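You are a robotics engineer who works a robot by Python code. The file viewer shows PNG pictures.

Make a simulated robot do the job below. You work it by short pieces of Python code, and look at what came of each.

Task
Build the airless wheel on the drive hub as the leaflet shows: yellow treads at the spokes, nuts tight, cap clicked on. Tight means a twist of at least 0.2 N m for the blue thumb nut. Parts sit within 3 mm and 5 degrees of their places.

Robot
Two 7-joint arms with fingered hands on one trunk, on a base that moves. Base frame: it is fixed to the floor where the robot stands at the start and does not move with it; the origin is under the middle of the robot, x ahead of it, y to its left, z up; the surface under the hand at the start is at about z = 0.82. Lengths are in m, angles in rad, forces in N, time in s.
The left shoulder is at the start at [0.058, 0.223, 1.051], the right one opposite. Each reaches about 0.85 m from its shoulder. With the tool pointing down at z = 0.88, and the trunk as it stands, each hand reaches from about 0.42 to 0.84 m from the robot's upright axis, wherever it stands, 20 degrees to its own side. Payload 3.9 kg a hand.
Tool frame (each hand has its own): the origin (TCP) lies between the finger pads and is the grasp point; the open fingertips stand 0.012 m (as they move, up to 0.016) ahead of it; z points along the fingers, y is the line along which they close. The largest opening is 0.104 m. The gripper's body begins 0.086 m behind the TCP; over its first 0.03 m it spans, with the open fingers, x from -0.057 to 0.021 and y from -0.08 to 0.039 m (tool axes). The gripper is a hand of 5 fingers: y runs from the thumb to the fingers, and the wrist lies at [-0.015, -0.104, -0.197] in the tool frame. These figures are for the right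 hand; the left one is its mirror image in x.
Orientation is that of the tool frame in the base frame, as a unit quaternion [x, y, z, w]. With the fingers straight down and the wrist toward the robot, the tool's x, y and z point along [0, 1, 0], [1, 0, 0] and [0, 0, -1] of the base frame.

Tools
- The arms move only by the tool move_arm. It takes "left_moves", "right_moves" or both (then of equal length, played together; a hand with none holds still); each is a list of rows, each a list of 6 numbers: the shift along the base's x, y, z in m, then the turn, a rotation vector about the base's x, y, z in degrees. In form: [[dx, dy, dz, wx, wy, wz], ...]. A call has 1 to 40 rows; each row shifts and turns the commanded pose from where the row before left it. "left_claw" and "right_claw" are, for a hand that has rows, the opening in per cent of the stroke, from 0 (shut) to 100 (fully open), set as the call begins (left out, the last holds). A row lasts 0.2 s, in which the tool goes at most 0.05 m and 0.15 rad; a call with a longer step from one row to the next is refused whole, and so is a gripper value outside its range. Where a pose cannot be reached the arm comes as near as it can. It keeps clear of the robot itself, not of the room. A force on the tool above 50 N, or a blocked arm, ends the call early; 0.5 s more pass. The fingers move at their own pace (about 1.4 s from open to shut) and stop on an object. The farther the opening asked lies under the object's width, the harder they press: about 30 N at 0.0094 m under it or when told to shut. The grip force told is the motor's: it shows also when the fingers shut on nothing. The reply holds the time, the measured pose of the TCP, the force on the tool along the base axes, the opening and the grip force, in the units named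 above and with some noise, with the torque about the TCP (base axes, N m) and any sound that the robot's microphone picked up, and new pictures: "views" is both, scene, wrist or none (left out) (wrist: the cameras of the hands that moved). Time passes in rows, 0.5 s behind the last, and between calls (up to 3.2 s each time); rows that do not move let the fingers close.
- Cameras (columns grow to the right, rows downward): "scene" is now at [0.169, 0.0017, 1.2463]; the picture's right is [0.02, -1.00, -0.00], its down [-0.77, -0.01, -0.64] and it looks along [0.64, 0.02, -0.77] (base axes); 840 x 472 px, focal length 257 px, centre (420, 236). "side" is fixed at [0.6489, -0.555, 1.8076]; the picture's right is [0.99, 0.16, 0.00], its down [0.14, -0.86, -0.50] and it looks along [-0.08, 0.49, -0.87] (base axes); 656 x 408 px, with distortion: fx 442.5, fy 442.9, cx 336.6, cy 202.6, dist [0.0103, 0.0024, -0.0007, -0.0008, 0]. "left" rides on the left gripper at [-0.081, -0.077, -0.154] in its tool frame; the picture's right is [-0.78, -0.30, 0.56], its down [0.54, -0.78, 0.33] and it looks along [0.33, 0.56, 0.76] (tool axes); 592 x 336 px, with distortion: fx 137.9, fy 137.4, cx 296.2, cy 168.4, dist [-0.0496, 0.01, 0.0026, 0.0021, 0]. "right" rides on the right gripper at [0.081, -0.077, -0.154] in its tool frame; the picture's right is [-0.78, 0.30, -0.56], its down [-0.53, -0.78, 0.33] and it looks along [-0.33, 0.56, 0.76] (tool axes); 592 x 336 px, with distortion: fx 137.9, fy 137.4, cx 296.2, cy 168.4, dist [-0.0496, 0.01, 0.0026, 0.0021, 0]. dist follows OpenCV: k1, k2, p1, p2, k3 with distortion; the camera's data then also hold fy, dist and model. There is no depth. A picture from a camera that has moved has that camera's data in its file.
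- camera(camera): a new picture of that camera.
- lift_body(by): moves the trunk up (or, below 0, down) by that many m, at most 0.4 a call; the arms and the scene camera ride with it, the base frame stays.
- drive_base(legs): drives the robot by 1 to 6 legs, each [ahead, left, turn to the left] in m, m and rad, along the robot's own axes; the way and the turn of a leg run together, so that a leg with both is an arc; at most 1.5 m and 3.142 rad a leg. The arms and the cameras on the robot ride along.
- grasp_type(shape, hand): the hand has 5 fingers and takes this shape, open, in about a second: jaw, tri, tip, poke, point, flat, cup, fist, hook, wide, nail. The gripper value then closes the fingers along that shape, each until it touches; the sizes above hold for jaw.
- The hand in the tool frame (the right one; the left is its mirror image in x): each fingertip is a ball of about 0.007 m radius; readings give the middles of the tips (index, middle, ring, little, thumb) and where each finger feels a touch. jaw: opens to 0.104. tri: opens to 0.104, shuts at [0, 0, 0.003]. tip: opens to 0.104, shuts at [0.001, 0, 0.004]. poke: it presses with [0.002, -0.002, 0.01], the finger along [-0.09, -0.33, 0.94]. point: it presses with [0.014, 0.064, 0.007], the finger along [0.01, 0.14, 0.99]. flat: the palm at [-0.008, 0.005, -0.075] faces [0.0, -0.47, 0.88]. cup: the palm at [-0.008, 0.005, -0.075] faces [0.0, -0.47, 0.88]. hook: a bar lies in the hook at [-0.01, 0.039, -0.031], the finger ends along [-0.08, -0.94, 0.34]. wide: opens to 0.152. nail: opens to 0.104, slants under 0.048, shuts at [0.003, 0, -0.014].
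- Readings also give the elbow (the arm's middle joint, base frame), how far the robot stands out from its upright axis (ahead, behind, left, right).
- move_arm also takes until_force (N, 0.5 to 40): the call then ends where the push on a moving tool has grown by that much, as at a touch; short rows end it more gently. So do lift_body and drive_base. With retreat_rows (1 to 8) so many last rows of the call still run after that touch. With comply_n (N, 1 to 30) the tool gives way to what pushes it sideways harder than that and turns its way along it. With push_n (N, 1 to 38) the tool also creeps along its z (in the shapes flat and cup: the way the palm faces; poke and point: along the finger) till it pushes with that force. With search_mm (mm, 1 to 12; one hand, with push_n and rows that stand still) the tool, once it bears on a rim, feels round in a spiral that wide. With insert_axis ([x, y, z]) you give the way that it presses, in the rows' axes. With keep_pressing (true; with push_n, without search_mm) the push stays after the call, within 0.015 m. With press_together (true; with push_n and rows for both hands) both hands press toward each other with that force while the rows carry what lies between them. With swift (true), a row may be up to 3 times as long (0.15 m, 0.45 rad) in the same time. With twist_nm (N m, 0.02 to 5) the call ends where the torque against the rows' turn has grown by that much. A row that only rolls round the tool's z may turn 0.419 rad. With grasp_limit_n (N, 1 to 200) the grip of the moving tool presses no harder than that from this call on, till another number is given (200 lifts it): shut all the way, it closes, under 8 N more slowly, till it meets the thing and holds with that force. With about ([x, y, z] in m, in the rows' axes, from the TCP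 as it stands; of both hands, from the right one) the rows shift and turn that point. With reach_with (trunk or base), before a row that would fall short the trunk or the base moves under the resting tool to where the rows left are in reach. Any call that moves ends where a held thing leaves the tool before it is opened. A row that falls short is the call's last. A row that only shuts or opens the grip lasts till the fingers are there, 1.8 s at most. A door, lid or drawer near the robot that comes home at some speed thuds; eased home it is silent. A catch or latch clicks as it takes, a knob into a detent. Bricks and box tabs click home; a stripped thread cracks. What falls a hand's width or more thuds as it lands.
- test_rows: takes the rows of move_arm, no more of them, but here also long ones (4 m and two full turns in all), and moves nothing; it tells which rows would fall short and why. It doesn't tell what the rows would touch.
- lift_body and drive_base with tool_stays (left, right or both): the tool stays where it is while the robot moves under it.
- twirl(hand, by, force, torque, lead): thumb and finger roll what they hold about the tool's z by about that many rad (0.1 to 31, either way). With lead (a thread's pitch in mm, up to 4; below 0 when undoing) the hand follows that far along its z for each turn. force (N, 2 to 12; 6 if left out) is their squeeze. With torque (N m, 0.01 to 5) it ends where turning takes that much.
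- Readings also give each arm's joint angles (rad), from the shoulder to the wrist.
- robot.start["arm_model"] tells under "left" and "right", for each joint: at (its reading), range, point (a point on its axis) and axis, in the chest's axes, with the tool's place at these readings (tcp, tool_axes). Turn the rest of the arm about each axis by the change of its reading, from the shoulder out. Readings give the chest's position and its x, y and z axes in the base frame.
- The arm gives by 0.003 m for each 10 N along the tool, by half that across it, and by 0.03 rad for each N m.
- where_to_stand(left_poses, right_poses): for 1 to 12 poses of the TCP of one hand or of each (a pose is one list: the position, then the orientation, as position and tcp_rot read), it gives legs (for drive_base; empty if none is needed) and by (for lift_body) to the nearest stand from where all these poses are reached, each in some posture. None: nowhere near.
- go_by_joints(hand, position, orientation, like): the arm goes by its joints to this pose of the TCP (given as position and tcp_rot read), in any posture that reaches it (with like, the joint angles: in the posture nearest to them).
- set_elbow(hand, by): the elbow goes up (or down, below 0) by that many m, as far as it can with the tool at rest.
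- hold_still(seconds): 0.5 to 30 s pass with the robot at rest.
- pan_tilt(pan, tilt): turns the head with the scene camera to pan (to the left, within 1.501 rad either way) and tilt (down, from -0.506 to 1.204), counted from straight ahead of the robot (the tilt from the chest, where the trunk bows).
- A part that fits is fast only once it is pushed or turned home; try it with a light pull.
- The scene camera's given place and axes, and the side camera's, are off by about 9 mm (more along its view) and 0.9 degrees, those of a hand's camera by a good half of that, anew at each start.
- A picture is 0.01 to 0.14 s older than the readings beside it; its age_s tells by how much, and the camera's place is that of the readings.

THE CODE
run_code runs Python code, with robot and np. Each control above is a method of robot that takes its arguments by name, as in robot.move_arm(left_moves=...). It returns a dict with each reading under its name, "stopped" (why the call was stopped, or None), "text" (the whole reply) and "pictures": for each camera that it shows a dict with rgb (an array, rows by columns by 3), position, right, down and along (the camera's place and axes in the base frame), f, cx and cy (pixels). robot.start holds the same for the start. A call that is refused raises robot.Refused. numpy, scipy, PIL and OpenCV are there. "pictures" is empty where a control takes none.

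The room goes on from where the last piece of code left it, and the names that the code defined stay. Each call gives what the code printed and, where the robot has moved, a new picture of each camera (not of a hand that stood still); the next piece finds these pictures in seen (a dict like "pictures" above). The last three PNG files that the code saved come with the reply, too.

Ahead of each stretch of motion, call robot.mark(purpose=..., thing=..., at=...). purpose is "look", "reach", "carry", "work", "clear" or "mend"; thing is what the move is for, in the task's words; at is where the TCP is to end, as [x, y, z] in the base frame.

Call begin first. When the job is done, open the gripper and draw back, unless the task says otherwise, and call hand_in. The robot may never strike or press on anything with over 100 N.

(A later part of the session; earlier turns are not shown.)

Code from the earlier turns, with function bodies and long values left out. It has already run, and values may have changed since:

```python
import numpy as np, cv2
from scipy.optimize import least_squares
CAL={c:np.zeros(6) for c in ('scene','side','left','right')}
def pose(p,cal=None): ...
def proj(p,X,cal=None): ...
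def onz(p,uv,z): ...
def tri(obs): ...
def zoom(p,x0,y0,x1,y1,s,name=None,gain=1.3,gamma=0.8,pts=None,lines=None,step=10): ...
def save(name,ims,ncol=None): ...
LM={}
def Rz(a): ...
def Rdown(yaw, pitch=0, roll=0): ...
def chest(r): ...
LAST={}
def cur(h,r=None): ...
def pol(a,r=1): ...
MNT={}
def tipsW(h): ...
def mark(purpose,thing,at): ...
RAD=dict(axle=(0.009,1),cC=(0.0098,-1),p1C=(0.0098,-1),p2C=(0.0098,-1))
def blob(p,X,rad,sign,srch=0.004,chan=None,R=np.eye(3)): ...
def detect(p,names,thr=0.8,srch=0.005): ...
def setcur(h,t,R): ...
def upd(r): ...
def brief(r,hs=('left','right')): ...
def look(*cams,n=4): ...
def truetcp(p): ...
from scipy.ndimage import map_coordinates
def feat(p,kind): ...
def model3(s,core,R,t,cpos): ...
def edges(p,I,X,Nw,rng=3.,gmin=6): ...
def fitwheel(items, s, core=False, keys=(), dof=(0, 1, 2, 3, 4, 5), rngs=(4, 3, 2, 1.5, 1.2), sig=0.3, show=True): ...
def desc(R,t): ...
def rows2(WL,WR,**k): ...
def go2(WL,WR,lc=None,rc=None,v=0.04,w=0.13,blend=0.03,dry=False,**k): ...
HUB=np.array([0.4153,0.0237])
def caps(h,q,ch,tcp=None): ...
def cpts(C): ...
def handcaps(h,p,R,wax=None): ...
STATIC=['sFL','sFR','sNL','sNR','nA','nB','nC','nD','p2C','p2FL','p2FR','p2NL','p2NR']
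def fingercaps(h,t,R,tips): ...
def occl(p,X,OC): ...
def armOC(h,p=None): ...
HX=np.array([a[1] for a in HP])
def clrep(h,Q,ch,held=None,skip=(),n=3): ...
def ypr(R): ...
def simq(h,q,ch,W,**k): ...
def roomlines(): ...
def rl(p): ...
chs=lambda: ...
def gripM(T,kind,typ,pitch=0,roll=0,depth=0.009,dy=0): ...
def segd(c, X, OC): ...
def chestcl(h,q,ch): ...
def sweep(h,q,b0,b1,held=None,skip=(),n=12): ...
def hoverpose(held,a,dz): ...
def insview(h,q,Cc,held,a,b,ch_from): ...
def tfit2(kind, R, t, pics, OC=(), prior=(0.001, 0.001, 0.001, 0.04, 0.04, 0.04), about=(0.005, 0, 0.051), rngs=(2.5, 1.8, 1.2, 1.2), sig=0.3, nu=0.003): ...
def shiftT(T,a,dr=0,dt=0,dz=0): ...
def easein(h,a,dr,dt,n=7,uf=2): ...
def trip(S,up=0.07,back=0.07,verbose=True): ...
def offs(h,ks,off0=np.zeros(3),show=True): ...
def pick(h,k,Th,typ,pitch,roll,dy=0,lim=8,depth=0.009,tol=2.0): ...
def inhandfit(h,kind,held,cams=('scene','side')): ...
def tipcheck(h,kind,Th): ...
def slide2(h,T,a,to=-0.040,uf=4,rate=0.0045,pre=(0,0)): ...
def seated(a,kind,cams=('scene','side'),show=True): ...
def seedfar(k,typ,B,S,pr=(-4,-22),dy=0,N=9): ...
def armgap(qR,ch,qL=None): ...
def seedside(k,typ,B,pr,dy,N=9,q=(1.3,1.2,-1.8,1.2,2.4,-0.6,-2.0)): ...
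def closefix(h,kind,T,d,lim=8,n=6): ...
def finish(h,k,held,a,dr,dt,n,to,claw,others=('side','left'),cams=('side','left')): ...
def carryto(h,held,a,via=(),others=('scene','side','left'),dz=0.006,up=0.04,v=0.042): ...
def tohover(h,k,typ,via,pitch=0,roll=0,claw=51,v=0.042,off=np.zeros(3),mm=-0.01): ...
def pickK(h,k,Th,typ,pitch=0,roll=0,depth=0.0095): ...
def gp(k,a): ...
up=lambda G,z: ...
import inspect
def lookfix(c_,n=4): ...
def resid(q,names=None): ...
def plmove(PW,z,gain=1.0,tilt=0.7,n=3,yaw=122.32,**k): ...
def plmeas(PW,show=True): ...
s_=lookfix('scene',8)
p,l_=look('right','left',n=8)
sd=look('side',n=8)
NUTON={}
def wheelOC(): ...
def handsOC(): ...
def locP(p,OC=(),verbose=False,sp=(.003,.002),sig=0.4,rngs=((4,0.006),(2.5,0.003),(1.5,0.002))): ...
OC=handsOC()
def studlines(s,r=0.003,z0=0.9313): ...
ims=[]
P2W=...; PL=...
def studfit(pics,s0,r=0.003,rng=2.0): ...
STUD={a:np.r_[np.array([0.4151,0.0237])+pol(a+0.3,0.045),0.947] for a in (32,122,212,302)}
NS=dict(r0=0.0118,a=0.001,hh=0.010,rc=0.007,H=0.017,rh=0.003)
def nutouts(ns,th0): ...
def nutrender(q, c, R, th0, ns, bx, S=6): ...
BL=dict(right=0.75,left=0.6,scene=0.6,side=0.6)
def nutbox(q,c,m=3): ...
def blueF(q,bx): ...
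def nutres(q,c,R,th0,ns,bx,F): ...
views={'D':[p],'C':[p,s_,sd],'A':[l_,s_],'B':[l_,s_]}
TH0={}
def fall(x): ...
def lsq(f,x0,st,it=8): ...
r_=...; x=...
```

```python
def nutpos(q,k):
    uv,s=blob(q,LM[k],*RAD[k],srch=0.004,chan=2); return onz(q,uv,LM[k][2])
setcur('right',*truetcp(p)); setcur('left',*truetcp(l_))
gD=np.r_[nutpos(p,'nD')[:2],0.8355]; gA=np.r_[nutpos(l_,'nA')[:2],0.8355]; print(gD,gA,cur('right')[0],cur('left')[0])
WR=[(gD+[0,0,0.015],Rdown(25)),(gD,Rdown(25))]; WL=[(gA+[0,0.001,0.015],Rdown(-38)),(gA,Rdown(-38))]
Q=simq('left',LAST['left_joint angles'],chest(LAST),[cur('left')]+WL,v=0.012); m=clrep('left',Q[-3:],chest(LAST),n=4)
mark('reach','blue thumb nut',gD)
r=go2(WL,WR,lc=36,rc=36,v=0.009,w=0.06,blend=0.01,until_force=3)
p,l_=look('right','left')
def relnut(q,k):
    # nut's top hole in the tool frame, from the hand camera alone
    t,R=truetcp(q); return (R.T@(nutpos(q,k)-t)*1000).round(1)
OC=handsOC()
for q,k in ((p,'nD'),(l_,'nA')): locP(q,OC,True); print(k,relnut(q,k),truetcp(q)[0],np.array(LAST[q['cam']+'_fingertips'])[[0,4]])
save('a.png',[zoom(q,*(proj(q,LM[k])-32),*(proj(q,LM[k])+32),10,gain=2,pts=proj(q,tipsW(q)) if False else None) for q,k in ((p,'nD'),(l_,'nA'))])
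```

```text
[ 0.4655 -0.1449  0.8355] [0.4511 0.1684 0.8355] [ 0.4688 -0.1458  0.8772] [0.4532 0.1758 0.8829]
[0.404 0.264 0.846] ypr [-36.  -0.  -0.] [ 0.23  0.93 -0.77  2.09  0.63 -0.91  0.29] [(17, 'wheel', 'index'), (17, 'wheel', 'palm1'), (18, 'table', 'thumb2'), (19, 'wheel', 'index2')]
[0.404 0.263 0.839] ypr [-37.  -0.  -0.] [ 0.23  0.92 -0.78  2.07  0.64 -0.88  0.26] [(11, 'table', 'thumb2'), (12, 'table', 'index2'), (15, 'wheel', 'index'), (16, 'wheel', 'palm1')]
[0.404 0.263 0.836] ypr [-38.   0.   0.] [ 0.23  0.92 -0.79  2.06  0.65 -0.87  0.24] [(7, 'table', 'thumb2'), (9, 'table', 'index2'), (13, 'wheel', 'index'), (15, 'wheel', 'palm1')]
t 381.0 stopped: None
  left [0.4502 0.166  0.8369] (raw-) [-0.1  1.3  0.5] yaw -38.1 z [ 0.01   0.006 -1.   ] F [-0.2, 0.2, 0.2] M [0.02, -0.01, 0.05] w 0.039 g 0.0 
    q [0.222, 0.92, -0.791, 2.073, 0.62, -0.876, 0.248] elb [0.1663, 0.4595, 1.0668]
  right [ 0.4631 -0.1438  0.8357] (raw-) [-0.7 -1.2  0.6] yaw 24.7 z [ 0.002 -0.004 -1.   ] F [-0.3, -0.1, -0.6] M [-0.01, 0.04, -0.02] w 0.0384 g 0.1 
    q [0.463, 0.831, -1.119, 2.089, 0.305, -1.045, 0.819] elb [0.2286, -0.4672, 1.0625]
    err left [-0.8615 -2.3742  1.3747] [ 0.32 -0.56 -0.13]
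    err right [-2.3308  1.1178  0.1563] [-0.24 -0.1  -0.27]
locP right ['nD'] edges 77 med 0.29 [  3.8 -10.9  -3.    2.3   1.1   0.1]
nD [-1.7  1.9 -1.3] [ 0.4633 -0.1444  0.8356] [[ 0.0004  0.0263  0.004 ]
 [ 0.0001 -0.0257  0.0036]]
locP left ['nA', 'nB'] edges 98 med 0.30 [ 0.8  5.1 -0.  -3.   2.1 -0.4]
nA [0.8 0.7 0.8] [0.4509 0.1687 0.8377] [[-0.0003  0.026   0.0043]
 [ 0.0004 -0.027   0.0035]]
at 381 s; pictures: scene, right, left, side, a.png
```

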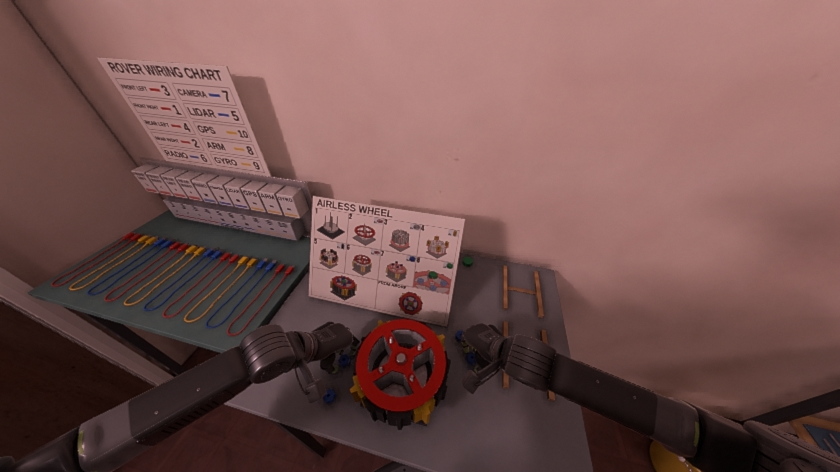

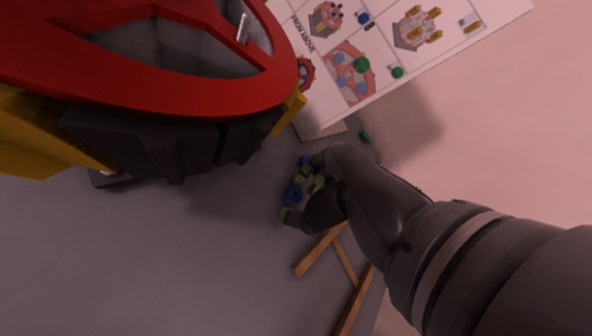

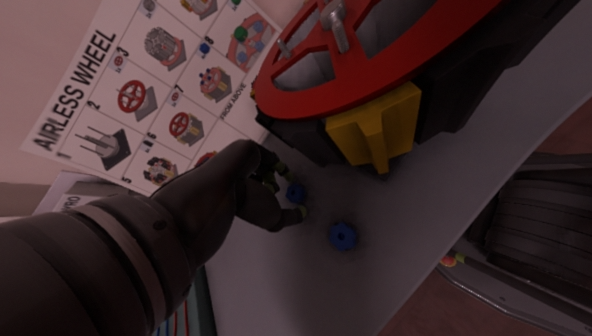

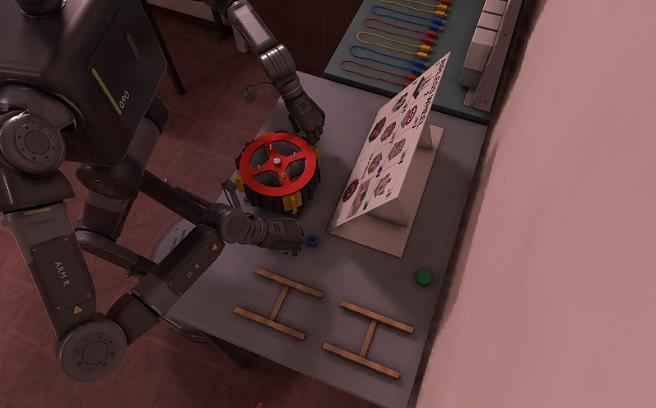

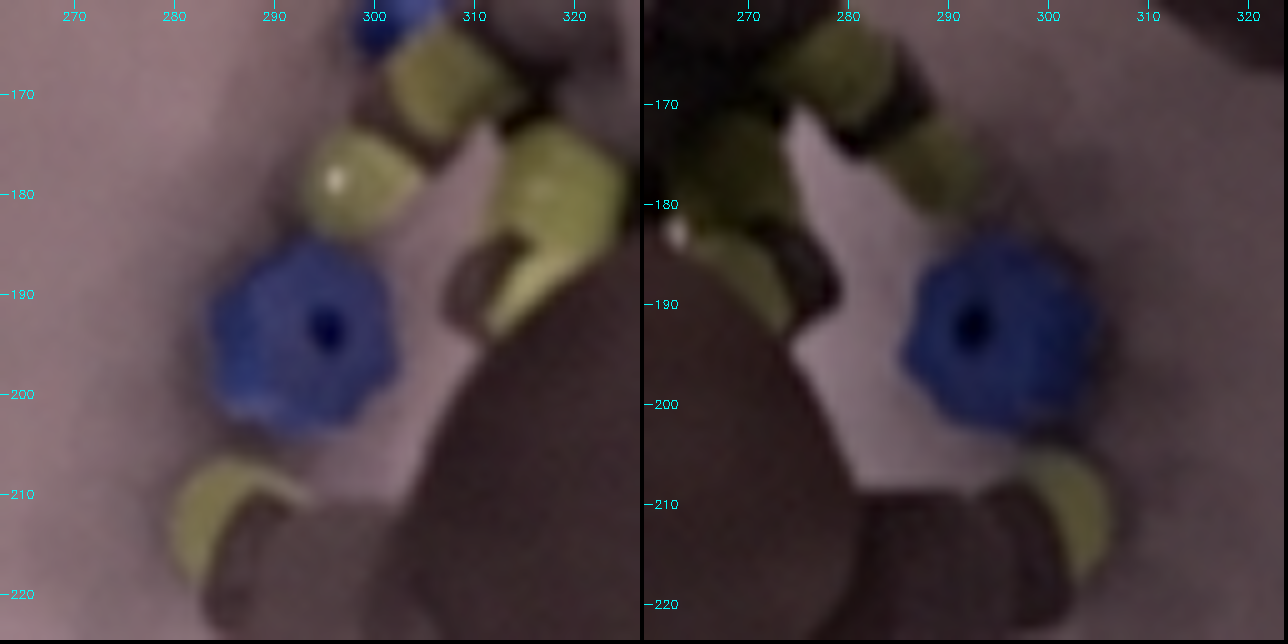

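```python
dR=truetcp(p)[1]@np.array([-0.0019,0.0017,0.0002]); dL=truetcp(l_)[1]@np.array([0.0007,0.0008,0.0017])
r=upd(robot.move_arm(left_moves=[list(dL*0.85)+[0,0,0]],right_moves=[list(dR*0.85)+[0,0,0]])); brief(r)
p,l_=look('right','left'); OC=handsOC(); e=[]
for q,k in ((p,'nD'),(l_,'nA')): locP(q,OC); e.append(relnut(q,k)); print(k,e[-1])
if max(abs(e[0][0]),abs(e[1][0]))<1.6:
    r=upd(robot.move_arm(left_moves=[[0]*6],right_moves=[[0]*6],left_claw=0,right_claw=0,grasp_limit_n=6)); brief(r)
    STATIC.remove('nD'); STATIC.remove('nA')
    p,l_=look('right','left'); OC=handsOC()
    for q,k in ((p,'nD'),(l_,'nA')): locP(q,OC); print(k,relnut(q,k),np.array(LAST[q['cam']+'_fingertips'])[[0,4]])
save('a.png',[zoom(q,*(proj(q,LM[k])-32),*(proj(q,LM[k])+32),10,gain=2) for q,k in ((p,'nD'),(l_,'nA'))])
```

```text
t 381.6 stopped: None
  left [0.4529 0.1661 0.8355] (raw-) [ 1.1  0.7 -0.4] yaw -38.1 z [ 0.01   0.005 -1.   ] F [0.2, -0.6, -0.2] M [0.01, -0.03, -0.01] w 0.039 g 0.1 
    q [0.225, 0.913, -0.792, 2.063, 0.62, -0.873, 0.244] elb [0.1697, 0.4587, 1.0672]
  right [ 0.4659 -0.1462  0.8353] (raw-) [-0.3 -1.1  0.7] yaw 24.7 z [ 0.001 -0.005 -1.   ] F [-0.7, 0.4, -0.4] M [-0.01, 0.02, 0.0] w 0.0382 g 0.2 
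    q [0.466, 0.831, -1.117, 2.082, 0.311, -1.04, 0.813] elb [0.2299, -0.4656, 1.0642]
nD [ 0.8 -0.2 -2. ]
nA [-0.2 -1.3 -1.5]
t 383.1 stopped: None
  left [0.453  0.1664 0.8359] (raw-) [ 1.1  0.7 -0.4] yaw -38.1 z [ 0.01   0.006 -1.   ] F [0.3, -0.1, 0.1] M [0.01, 0.04, -0.01] w 0.0234 g 5.7 
    q [0.227, 0.913, -0.792, 2.065, 0.62, -0.873, 0.244] elb [0.1702, 0.4589, 1.0662]
  right [ 0.4657 -0.1461  0.8354] (raw-) [-0.3 -1.1  0.7] yaw 24.7 z [ 0.001 -0.005 -1.   ] F [0.1, -0.7, 0.1] M [0.01, 0.02, 0.01] w 0.0233 g 6.0 
    q [0.466, 0.831, -1.117, 2.082, 0.311, -1.04, 0.815] elb [0.2299, -0.4656, 1.0642]
  * left_mean force [-0.17, 0.03, -0.06]
  * left_touch [[-0.0015, 0.0132, 0.0041], None, None, None, [0.0004, -0.0121, 0.0028]]
  * right_mean force [0.09, -0.14, 0.02]
  * right_touch [[0.0005, 0.0142, 0.0031], None, None, None, [-0.0009, -0.0121, 0.0027]]
nD [ 0.2  0.5 -2.1] [[ 0.0008  0.0178  0.0047]
 [ 0.0004 -0.0171  0.0024]]
nA [-0.1  0.7 -1.3] [[-0.001   0.0183  0.0041]
 [-0.0002 -0.0185  0.0029]]
at 383 s; pictures: scene, right, left, side, a.png
```

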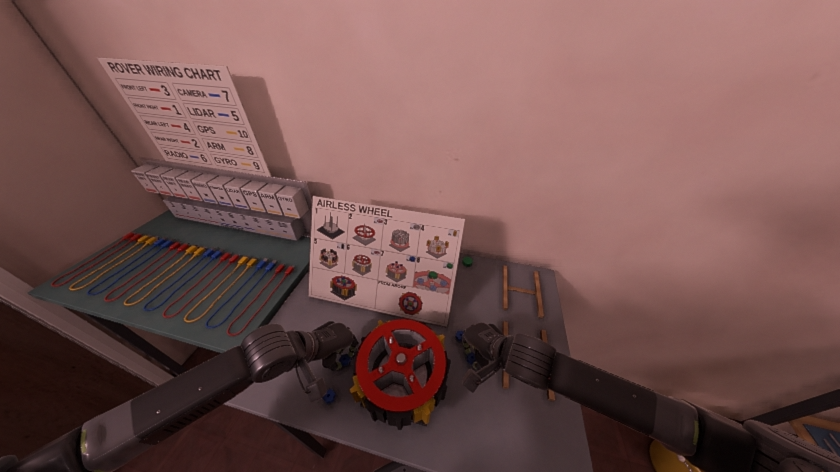

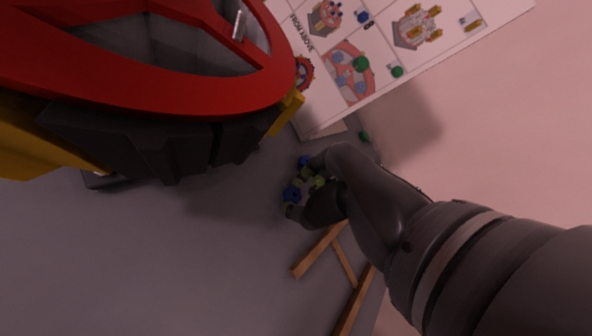

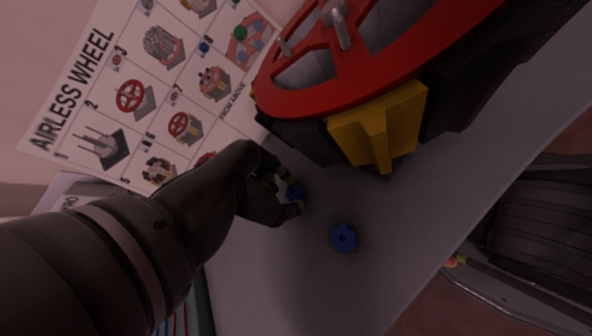

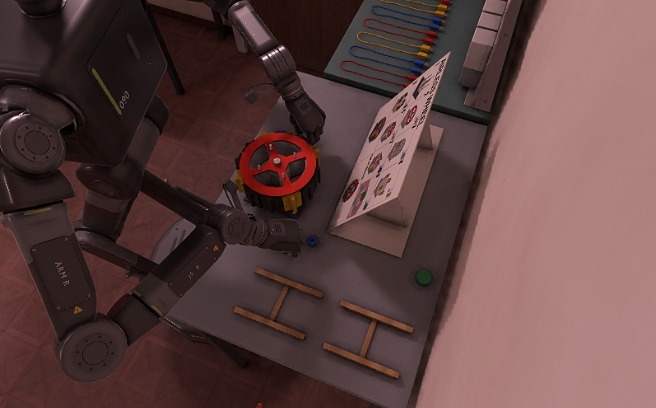

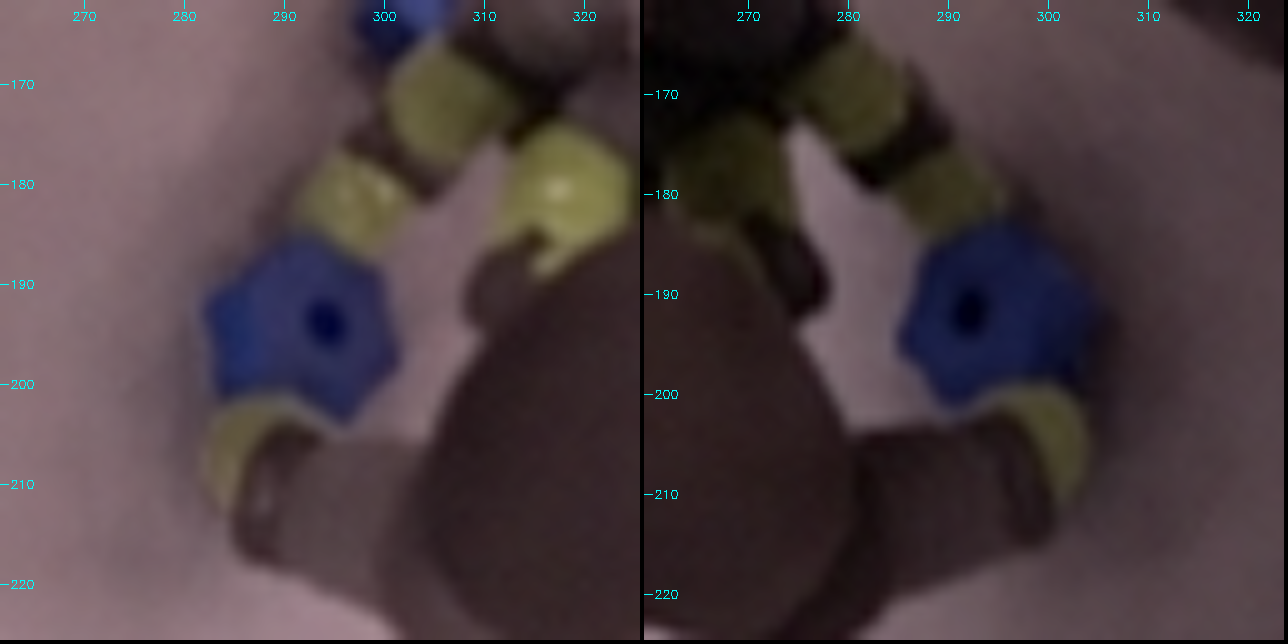

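```python
HN={'right':np.array([0.0002,0.0005,-0.0019]),'left':np.array([-0.0001,0.0007,-0.0013])}
def fakecam(h,t,R):
    M,o=MNT[h]; q=dict(LASTP[h]); q['Rfix']=R@M; q['tfix']=t+R@o; return q
LASTP={'right':p,'left':l_}
setcur('right',*truetcp(p)); setcur('left',*truetcp(l_))
tR,RR=cur('right'); tL,RL=cur('left')
for tw,ps in (([0.45,0.175,0.93],-55),([0.445,0.175,0.95],-60),([0.44,0.17,0.975],-60),([0.44,0.17,0.975],-70)):
    q=fakecam('left',np.array(tw),Rdown(ps)); print(tw,ps,q['tfix'],proj(q,np.array([STUD[302],STUD[302]+[0,0,0.022]])).round())
hv=np.r_[STUD[302][:2],0.968]
WR=[(tR+[0,-0.002,0.07],Rdown(28)),(np.r_[0.462,-0.125,0.985],Rdown(45)),(hv+[0.002,-0.012,0.017],Rdown(65)),(hv,Rdown(65))]
WL=[(tL+[0,0.004,0.04],RL),(np.r_[0.447,0.18,0.95],Rdown(-58))]
ch=chest(LAST)
for h,W in (('right',WR),('left',WL)):
    Q=simq(h,LAST[h+'_joint angles'],ch,[cur(h)]+W); clrep(h,Q,ch); print([chestcl(h,q,ch) for q in Q])
    if h=='right': qR=Q[-1]
    else: qL=Q[-1]
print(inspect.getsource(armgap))
go2(WL,WR,dry=True)
```

```text
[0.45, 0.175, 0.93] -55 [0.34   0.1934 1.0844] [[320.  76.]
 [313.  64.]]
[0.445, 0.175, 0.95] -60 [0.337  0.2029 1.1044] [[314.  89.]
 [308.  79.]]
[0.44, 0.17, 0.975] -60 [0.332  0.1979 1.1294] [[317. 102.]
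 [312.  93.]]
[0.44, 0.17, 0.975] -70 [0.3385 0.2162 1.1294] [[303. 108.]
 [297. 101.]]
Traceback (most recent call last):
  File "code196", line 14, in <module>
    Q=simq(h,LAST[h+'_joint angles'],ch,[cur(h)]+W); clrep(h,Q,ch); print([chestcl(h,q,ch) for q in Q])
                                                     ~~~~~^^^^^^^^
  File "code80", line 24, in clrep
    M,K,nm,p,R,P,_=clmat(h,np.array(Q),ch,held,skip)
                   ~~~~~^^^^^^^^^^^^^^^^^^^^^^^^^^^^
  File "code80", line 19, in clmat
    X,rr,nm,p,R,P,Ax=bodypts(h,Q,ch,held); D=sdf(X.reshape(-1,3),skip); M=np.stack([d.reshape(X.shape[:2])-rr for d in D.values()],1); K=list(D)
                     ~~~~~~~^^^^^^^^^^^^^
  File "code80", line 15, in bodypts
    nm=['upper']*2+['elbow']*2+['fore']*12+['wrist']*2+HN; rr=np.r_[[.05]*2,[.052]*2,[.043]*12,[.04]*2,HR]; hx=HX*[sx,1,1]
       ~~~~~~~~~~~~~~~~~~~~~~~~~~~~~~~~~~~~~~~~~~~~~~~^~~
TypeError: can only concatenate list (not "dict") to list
at 383 s; pictures: none, as the robot has not moved
```

```python
NH=HN
import linecache
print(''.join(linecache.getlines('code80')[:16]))
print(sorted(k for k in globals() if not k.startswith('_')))
```

```text
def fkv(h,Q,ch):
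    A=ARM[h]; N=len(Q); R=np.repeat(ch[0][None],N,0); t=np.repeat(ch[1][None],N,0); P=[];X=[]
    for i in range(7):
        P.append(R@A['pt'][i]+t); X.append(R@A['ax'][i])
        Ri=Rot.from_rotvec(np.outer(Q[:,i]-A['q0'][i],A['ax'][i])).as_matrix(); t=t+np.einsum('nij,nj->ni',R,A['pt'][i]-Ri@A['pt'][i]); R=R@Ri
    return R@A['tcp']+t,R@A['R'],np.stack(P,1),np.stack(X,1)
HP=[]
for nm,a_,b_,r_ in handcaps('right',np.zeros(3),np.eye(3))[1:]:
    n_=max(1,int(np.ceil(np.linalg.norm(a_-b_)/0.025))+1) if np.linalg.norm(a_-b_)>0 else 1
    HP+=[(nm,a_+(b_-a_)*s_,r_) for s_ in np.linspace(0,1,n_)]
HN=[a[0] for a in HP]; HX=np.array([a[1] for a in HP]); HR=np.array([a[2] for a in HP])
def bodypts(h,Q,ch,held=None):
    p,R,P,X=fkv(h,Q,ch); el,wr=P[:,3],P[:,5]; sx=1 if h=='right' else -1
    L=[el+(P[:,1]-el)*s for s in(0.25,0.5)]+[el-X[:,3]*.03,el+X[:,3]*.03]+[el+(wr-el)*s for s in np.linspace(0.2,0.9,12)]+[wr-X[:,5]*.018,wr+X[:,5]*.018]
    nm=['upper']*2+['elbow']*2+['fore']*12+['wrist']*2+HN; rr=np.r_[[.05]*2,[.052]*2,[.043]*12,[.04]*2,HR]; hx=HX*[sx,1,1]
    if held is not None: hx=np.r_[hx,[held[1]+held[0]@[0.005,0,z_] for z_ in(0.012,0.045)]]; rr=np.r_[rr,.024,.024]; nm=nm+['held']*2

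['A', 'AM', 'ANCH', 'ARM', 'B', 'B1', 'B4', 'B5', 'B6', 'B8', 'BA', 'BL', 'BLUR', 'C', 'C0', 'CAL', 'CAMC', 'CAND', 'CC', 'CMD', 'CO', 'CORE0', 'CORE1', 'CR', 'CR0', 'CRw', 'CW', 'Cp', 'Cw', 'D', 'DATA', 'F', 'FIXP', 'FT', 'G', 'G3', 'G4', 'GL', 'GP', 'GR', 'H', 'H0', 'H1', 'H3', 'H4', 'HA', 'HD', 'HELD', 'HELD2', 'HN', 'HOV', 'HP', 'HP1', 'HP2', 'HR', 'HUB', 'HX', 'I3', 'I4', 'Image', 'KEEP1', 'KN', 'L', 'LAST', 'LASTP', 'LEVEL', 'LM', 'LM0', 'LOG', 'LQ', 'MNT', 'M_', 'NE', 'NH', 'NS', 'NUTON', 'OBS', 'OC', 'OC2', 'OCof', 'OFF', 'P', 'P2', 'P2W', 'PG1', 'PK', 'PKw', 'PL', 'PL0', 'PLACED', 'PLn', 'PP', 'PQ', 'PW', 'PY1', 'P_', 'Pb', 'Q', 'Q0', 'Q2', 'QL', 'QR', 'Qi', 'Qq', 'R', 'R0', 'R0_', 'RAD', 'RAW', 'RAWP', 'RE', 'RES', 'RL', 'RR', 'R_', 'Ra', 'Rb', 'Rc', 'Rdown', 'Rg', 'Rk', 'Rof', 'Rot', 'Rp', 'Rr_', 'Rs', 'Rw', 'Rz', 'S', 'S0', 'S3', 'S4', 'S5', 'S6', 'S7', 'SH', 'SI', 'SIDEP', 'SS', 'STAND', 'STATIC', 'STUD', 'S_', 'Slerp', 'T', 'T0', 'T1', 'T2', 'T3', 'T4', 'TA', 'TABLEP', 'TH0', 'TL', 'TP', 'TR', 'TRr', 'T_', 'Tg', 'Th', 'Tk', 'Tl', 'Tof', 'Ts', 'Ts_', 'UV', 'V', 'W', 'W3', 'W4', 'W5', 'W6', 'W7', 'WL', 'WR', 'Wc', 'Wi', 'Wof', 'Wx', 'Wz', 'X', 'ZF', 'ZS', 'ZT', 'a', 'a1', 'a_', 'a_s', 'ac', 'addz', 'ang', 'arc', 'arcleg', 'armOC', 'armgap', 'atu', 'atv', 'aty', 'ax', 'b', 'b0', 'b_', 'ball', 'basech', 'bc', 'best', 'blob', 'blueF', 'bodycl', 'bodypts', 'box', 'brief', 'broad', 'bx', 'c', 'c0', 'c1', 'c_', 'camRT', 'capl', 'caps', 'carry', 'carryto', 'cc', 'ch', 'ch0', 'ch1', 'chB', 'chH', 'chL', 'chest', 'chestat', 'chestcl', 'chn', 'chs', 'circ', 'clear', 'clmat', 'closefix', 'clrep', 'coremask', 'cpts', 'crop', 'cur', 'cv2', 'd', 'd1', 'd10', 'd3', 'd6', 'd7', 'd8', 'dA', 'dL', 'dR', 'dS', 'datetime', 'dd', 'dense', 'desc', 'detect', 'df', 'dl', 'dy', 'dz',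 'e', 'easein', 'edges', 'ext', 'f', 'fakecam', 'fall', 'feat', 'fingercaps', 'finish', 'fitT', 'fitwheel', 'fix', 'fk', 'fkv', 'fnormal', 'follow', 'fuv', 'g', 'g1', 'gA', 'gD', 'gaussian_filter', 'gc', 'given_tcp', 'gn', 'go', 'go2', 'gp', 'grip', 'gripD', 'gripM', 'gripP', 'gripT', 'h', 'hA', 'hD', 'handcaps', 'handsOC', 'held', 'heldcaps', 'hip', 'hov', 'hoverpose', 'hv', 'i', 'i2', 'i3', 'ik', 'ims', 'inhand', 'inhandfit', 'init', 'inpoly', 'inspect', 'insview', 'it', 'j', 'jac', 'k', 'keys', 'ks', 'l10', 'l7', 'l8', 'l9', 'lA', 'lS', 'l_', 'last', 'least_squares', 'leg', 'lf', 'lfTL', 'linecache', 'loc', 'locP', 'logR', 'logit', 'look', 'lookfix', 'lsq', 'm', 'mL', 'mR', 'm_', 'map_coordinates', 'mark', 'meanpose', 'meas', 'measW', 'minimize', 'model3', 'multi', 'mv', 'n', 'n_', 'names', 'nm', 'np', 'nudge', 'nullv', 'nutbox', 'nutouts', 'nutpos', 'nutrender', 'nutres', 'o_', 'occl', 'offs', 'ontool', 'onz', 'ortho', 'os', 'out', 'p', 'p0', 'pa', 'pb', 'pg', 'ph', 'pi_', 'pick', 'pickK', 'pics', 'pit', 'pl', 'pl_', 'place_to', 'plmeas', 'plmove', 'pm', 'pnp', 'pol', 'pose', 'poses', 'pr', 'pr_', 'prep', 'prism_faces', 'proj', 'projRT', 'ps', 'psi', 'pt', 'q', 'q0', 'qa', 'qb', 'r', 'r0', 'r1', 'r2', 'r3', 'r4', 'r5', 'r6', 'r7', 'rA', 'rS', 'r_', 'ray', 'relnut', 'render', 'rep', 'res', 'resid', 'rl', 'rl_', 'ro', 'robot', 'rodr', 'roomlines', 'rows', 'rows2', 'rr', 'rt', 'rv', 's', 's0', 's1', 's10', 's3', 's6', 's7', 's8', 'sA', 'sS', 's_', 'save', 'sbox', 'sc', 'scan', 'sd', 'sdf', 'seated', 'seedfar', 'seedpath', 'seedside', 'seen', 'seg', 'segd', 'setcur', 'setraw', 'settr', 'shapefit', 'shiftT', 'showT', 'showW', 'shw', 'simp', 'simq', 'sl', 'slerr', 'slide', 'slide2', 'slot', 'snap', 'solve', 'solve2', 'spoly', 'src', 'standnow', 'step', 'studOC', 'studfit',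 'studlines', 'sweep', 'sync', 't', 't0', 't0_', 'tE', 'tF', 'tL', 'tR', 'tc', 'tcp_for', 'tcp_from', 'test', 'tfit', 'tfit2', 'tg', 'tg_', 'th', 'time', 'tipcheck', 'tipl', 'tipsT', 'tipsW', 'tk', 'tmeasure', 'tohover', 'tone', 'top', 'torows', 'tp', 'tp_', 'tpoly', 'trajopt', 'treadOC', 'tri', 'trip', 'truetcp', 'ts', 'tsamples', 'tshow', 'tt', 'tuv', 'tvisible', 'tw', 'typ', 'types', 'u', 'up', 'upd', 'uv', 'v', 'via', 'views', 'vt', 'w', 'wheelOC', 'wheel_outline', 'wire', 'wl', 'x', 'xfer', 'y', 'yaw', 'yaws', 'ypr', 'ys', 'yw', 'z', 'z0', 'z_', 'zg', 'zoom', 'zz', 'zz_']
at 383 s; pictures: none, as the robot has not moved
```

```python
hp_=[]
for nm,a_,b_,r_ in handcaps('right',np.zeros(3),np.eye(3))[1:]:
    n_=max(1,int(np.ceil(np.linalg.norm(a_-b_)/0.025))+1) if np.linalg.norm(a_-b_)>0 else 1
    hp_+=[nm]*n_
HN=hp_; print(len(HN),len(HX))
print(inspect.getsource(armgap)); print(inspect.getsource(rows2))
def plan2(WL,WR,n=2,**k):
    ch=chest(LAST); QQ={}
    for h,W in (('right',WR),('left',WL)):
        if W is None: QQ[h]=np.array([LAST[h+'_joint angles']]); continue
        Q=simq(h,LAST[h+'_joint angles'],ch,[cur(h)]+W,**k); QQ[h]=Q; clrep(h,Q,ch,n=n); print('chest',min(chestcl(h,q,ch) for q in Q))
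    g=[]
    for s in np.linspace(0,1,15):
        C=[cpts(caps(h,QQ[h][int(round(s*(len(QQ[h])-1)))],ch)[2:]) for h in('left','right')]
        g.append((np.linalg.norm(C[0][0][:,None]-C[1][0][None],axis=2)-C[0][1][:,None]-C[1][1][None]).min())
    print('hand gap',np.round(g,3))
plan2(WL,WR); go2(WL,WR,dry=True)
```

```text
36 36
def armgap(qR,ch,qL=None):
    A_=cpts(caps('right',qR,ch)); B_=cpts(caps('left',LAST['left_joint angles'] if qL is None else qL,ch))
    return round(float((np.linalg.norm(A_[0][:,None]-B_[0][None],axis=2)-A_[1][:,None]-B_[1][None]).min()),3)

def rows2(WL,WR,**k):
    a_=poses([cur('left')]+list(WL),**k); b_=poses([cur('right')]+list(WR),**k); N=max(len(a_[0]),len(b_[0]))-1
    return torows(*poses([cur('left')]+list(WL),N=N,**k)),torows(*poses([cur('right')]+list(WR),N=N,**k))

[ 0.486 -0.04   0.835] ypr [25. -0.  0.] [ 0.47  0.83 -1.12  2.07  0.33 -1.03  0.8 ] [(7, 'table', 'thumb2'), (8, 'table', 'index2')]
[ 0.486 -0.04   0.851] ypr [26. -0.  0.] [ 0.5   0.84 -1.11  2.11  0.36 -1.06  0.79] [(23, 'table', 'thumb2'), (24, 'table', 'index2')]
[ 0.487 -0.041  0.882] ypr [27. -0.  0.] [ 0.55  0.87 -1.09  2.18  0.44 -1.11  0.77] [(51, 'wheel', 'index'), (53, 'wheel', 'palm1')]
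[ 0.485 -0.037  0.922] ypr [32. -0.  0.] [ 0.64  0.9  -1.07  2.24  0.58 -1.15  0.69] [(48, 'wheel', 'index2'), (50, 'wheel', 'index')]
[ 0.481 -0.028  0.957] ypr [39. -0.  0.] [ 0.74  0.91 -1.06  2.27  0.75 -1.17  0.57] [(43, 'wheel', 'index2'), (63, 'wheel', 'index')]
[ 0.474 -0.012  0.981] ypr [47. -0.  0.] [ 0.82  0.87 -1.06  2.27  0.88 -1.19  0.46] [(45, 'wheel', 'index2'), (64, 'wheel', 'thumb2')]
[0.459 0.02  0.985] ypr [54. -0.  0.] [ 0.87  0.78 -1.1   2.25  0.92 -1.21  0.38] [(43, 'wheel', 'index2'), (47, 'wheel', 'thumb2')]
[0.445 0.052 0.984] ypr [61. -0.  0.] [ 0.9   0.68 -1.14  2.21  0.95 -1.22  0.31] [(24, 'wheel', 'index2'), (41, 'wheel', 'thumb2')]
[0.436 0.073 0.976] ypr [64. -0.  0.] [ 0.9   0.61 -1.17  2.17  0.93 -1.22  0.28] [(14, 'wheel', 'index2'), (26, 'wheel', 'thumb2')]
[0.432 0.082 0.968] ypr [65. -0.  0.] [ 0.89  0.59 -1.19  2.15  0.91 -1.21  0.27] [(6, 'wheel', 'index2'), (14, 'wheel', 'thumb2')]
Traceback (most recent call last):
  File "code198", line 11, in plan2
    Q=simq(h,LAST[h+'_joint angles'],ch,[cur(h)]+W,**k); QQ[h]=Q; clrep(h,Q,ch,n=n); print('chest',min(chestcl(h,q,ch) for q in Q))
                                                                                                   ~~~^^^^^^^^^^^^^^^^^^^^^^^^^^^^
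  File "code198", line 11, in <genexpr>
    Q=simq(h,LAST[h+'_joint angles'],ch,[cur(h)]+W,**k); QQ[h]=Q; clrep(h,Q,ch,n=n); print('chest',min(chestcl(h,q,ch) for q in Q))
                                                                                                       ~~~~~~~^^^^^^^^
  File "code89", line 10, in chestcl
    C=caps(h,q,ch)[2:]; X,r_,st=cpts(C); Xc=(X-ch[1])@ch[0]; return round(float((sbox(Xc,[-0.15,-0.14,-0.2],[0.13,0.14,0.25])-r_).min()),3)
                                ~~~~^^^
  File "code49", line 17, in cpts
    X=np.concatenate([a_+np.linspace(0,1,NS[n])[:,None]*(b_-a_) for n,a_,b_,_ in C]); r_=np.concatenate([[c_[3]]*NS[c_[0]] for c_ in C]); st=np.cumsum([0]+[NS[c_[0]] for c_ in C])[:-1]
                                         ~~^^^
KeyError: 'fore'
at 383 s; pictures: none, as the robot has not moved
```

```python
NUTS=NS
src49=linecache.getlines('code49'); ln=[l for l in src49 if l.startswith('NS=') or 'NS=' in l]; print(ln)
import types as _ty
def _names(co):
    s=set(co.co_names)
    for c in co.co_consts:
        if isinstance(c,_ty.CodeType): s|=_names(c)
    return s
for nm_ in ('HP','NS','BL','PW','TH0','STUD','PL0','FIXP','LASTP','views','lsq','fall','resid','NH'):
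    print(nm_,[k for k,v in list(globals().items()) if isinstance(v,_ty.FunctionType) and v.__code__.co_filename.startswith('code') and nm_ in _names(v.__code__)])
```

```text
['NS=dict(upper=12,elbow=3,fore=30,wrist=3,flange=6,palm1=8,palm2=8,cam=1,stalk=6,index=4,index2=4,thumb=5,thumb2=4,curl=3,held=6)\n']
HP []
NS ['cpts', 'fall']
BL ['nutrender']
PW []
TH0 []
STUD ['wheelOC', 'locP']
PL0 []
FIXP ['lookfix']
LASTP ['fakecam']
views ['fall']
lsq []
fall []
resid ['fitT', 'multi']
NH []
at 383 s; pictures: none, as the robot has not moved
```

```python
exec(ln[0]); plan2(WL,WR); go2(WL,WR,dry=True)
```

```text
[ 0.486 -0.04   0.835] ypr [25. -0.  0.] [ 0.47  0.83 -1.12  2.07  0.33 -1.03  0.8 ] [(7, 'table', 'thumb2'), (8, 'table', 'index2')]
[ 0.486 -0.04   0.851] ypr [26. -0.  0.] [ 0.5   0.84 -1.11  2.11  0.36 -1.06  0.79] [(23, 'table', 'thumb2'), (24, 'table', 'index2')]
[ 0.487 -0.041  0.882] ypr [27. -0.  0.] [ 0.55  0.87 -1.09  2.18  0.44 -1.11  0.77] [(51, 'wheel', 'index'), (53, 'wheel', 'palm1')]
[ 0.485 -0.037  0.922] ypr [32. -0.  0.] [ 0.64  0.9  -1.07  2.24  0.58 -1.15  0.69] [(48, 'wheel', 'index2'), (50, 'wheel', 'index')]
[ 0.481 -0.028  0.957] ypr [39. -0.  0.] [ 0.74  0.91 -1.06  2.27  0.75 -1.17  0.57] [(43, 'wheel', 'index2'), (63, 'wheel', 'index')]
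[ 0.474 -0.012  0.981] ypr [47. -0.  0.] [ 0.82  0.87 -1.06  2.27  0.88 -1.19  0.46] [(45, 'wheel', 'index2'), (64, 'wheel', 'thumb2')]
[0.459 0.02  0.985] ypr [54. -0.  0.] [ 0.87  0.78 -1.1   2.25  0.92 -1.21  0.38] [(43, 'wheel', 'index2'), (47, 'wheel', 'thumb2')]
[0.445 0.052 0.984] ypr [61. -0.  0.] [ 0.9   0.68 -1.14  2.21  0.95 -1.22  0.31] [(24, 'wheel', 'index2'), (41, 'wheel', 'thumb2')]
[0.436 0.073 0.976] ypr [64. -0.  0.] [ 0.9   0.61 -1.17  2.17  0.93 -1.22  0.28] [(14, 'wheel', 'index2'), (26, 'wheel', 'thumb2')]
[0.432 0.082 0.968] ypr [65. -0.  0.] [ 0.89  0.59 -1.19  2.15  0.91 -1.21  0.27] [(6, 'wheel', 'index2'), (14, 'wheel', 'thumb2')]
chest 0.098
[0.406 0.262 0.836] ypr [-38.   0.   0.] [ 0.23  0.92 -0.79  2.05  0.64 -0.87  0.23] [(7, 'table', 'thumb2'), (9, 'table', 'index2')]
[0.406 0.264 0.849] ypr [-38.   0.   0.] [ 0.25  0.94 -0.78  2.09  0.67 -0.89  0.24] [(15, 'wheel', 'index'), (16, 'wheel', 'palm1')]
[0.404 0.266 0.876] ypr [-40.   0.   0.] [ 0.29  0.98 -0.77  2.14  0.75 -0.93  0.22] [(15, 'wheel', 'index'), (17, 'wheel', 'index2')]
[0.402 0.269 0.905] ypr [-46.   0.   0.] [ 0.37  1.04 -0.77  2.17  0.92 -0.94  0.1 ] [(14, 'wheel', 'index'), (16, 'wheel', 'index2')]
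[0.399 0.271 0.927] ypr [-52.   0.   0.] [ 0.44  1.08 -0.77  2.18  1.07 -0.96 -0.04] [(19, 'wheel', 'index2'), (27, 'wheel', 'index')]
[0.398 0.272 0.942] ypr [-56.   0.   0.] [ 0.48  1.1  -0.77  2.18  1.18 -0.99 -0.13] [(22, 'wheel', 'index2'), (40, 'wheel', 'index')]
[0.397 0.273 0.95 ] ypr [-58.   0.   0.] [ 0.5   1.11 -0.76  2.18  1.23 -1.   -0.17] [(25, 'wheel', 'index2'), (46, 'wheel', 'index')]
chest 0.113
hand gap [0.213 0.215 0.216 0.221 0.232 0.232 0.218 0.218 0.203 0.161 0.161 0.121 0.096 0.094 0.083]
every row is in reach
left fingertips at the last pose, as now bent (base frame): [[0.454, 0.162, 0.946], [0.45, 0.186, 1.001], [0.462, 0.197, 1.009], [0.471, 0.204, 1.015], [0.436, 0.193, 0.947]]
right fingertips at the last pose, as now bent (base frame): [[0.445, 0.0, 0.965], [0.444, -0.024, 1.021], [0.457, -0.033, 1.029], [0.466, -0.039, 1.035], [0.43, -0.033, 0.966]]
at 383 s; pictures: scene, side
```

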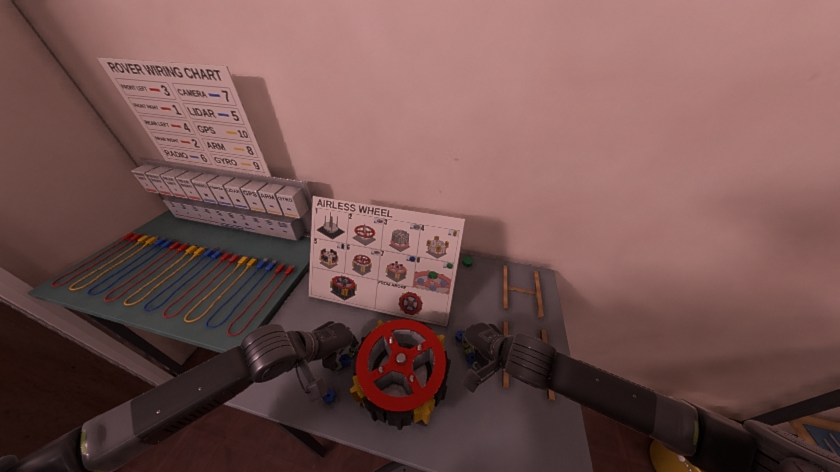

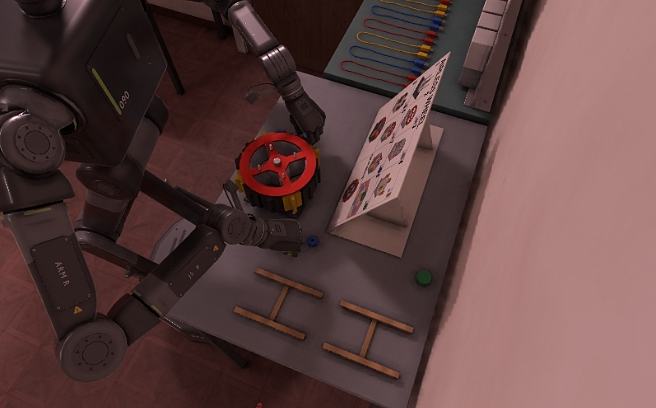

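```python
mark('carry','blue thumb nut',hv)
WL[0]=(tL+[0,0.008,0.04],RL)
r=go2(WL,WR,v=0.035)
def holeuv(q,X,srch=0.004): return blob(q,X,0.003,-1,srch=srch,chan=2)
def nutmeas(h,a,show=True,others=None):
    o='left' if h=='right' else 'right'
    ph,po=look(h,o); s_=look('scene'); OC=handsOC(); OC=OC+[(cur(k)[0],cur(k)[0]-[0,0,0.008],0.016) for k in('left','right')]
    for q in (ph,po,s_): locP(q,OC,q is ph)
    t,R=truetcp(ph); setcur(h,t,R); setcur(o,*truetcp(po)); X=t+R@NH[h]; uv,sc=holeuv(ph,X); obs=[]
    if sc>0.7: X=onz(ph,uv,X[2]); obs.append((ph,uv))
    print('own ',((X-STUD[a])*1000).round(2),'score %.2f'%sc,'in hand',(R.T@(X-t)*1000).round(1),'ypr',ypr(R).round(1))
    for q in (po,s_):
        uv,sc=holeuv(q,X,0.003)
        if sc>0.7 and not occl(q,X[None]+[0,0,0.003],handsOC())[0]: print(' ',q['cam'],((onz(q,uv,X[2])-STUD[a])*1000).round(2),'%.2f'%sc,'tri',((tri(obs+[(q,uv)])-STUD[a])*1000).round(2) if obs else '')
    if show:
        th=np.linspace(0,2*np.pi,25); ci=np.c_[np.cos(th),np.sin(th),0*th]; ims=[]
        for q in (ph,po,s_):
            L=[X+ci*0.013,X+ci*0.003,X+ci*0.013-[0,0,0.017]]+studlines(STUD[a]); u=proj(q,X-[0,0,0.014]); w=max(14,np.linalg.norm(proj(q,X+0.03*pose(q)[0][:,0])-proj(q,X)))
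            ims+=[zoom(q,u[0]-w,u[1]-w,u[0]+w,u[1]+w,int(250/w),lines=ll,gain=2) for ll in ([proj(q,l) for l in L],None)]
        save('a.png',ims[::2]+ims[1::2],3)
    global NQ; NQ=(ph,po,s_)
    return X
X=nutmeas('right',302)
```

```text
t 386.1 stopped: None
  left [0.4446 0.1786 0.9508] (raw-) [-0.5  0.1 -0.5] yaw -57.8 z [ 0.005  0.005 -1.   ] F [0.3, -0.4, -0.8] M [-0.04, 0.02, 0.02] w 0.0236 g 5.9 
    q [0.48, 1.107, -0.75, 2.203, 1.197, -1.004, -0.155] elb [0.194, 0.4964, 1.1367]
  right [ 0.4367 -0.014   0.9708] (raw-) [ 0.5 -0.3  0.7] yaw 64.7 z [ 0.004  0.006 -1.   ] F [-0.2, -0.5, -0.2] M [-0.02, 0.01, 0.02] w 0.0242 g 6.5 
    q [0.878, 0.595, -1.18, 2.168, 0.901, -1.211, 0.278] elb [0.3378, -0.4077, 1.0984]
  * left_touch [[-0.0008, 0.0127, 0.0043], None, None, None, [0.0003, -0.0128, 0.0033]]
  * right_touch [[0.0002, 0.0131, 0.0042], None, None, None, [-0.0008, -0.0128, 0.0027]]
    err left [-2.4073 -1.4475  0.7873] [ 0.29 -0.28  0.18]
    err right [-2.415   0.3583  2.7842] [ 0.32 -0.25 -0.29]
locP right ['nC'] edges 177 med 0.44 [ 0.2 11.9 -0.7 -2.5  0.5  2.6]
own  [-0.92  1.58 23.41] score 0.95 in hand [ 0.1  0.7 -1.9] ypr [64.5  0.8 -0.6]
  scene [-0.06  1.35 23.41] 0.97 tri [ 0.02  1.58 22.59]
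at 386 s; pictures: scene, right, left, side, a.png
```

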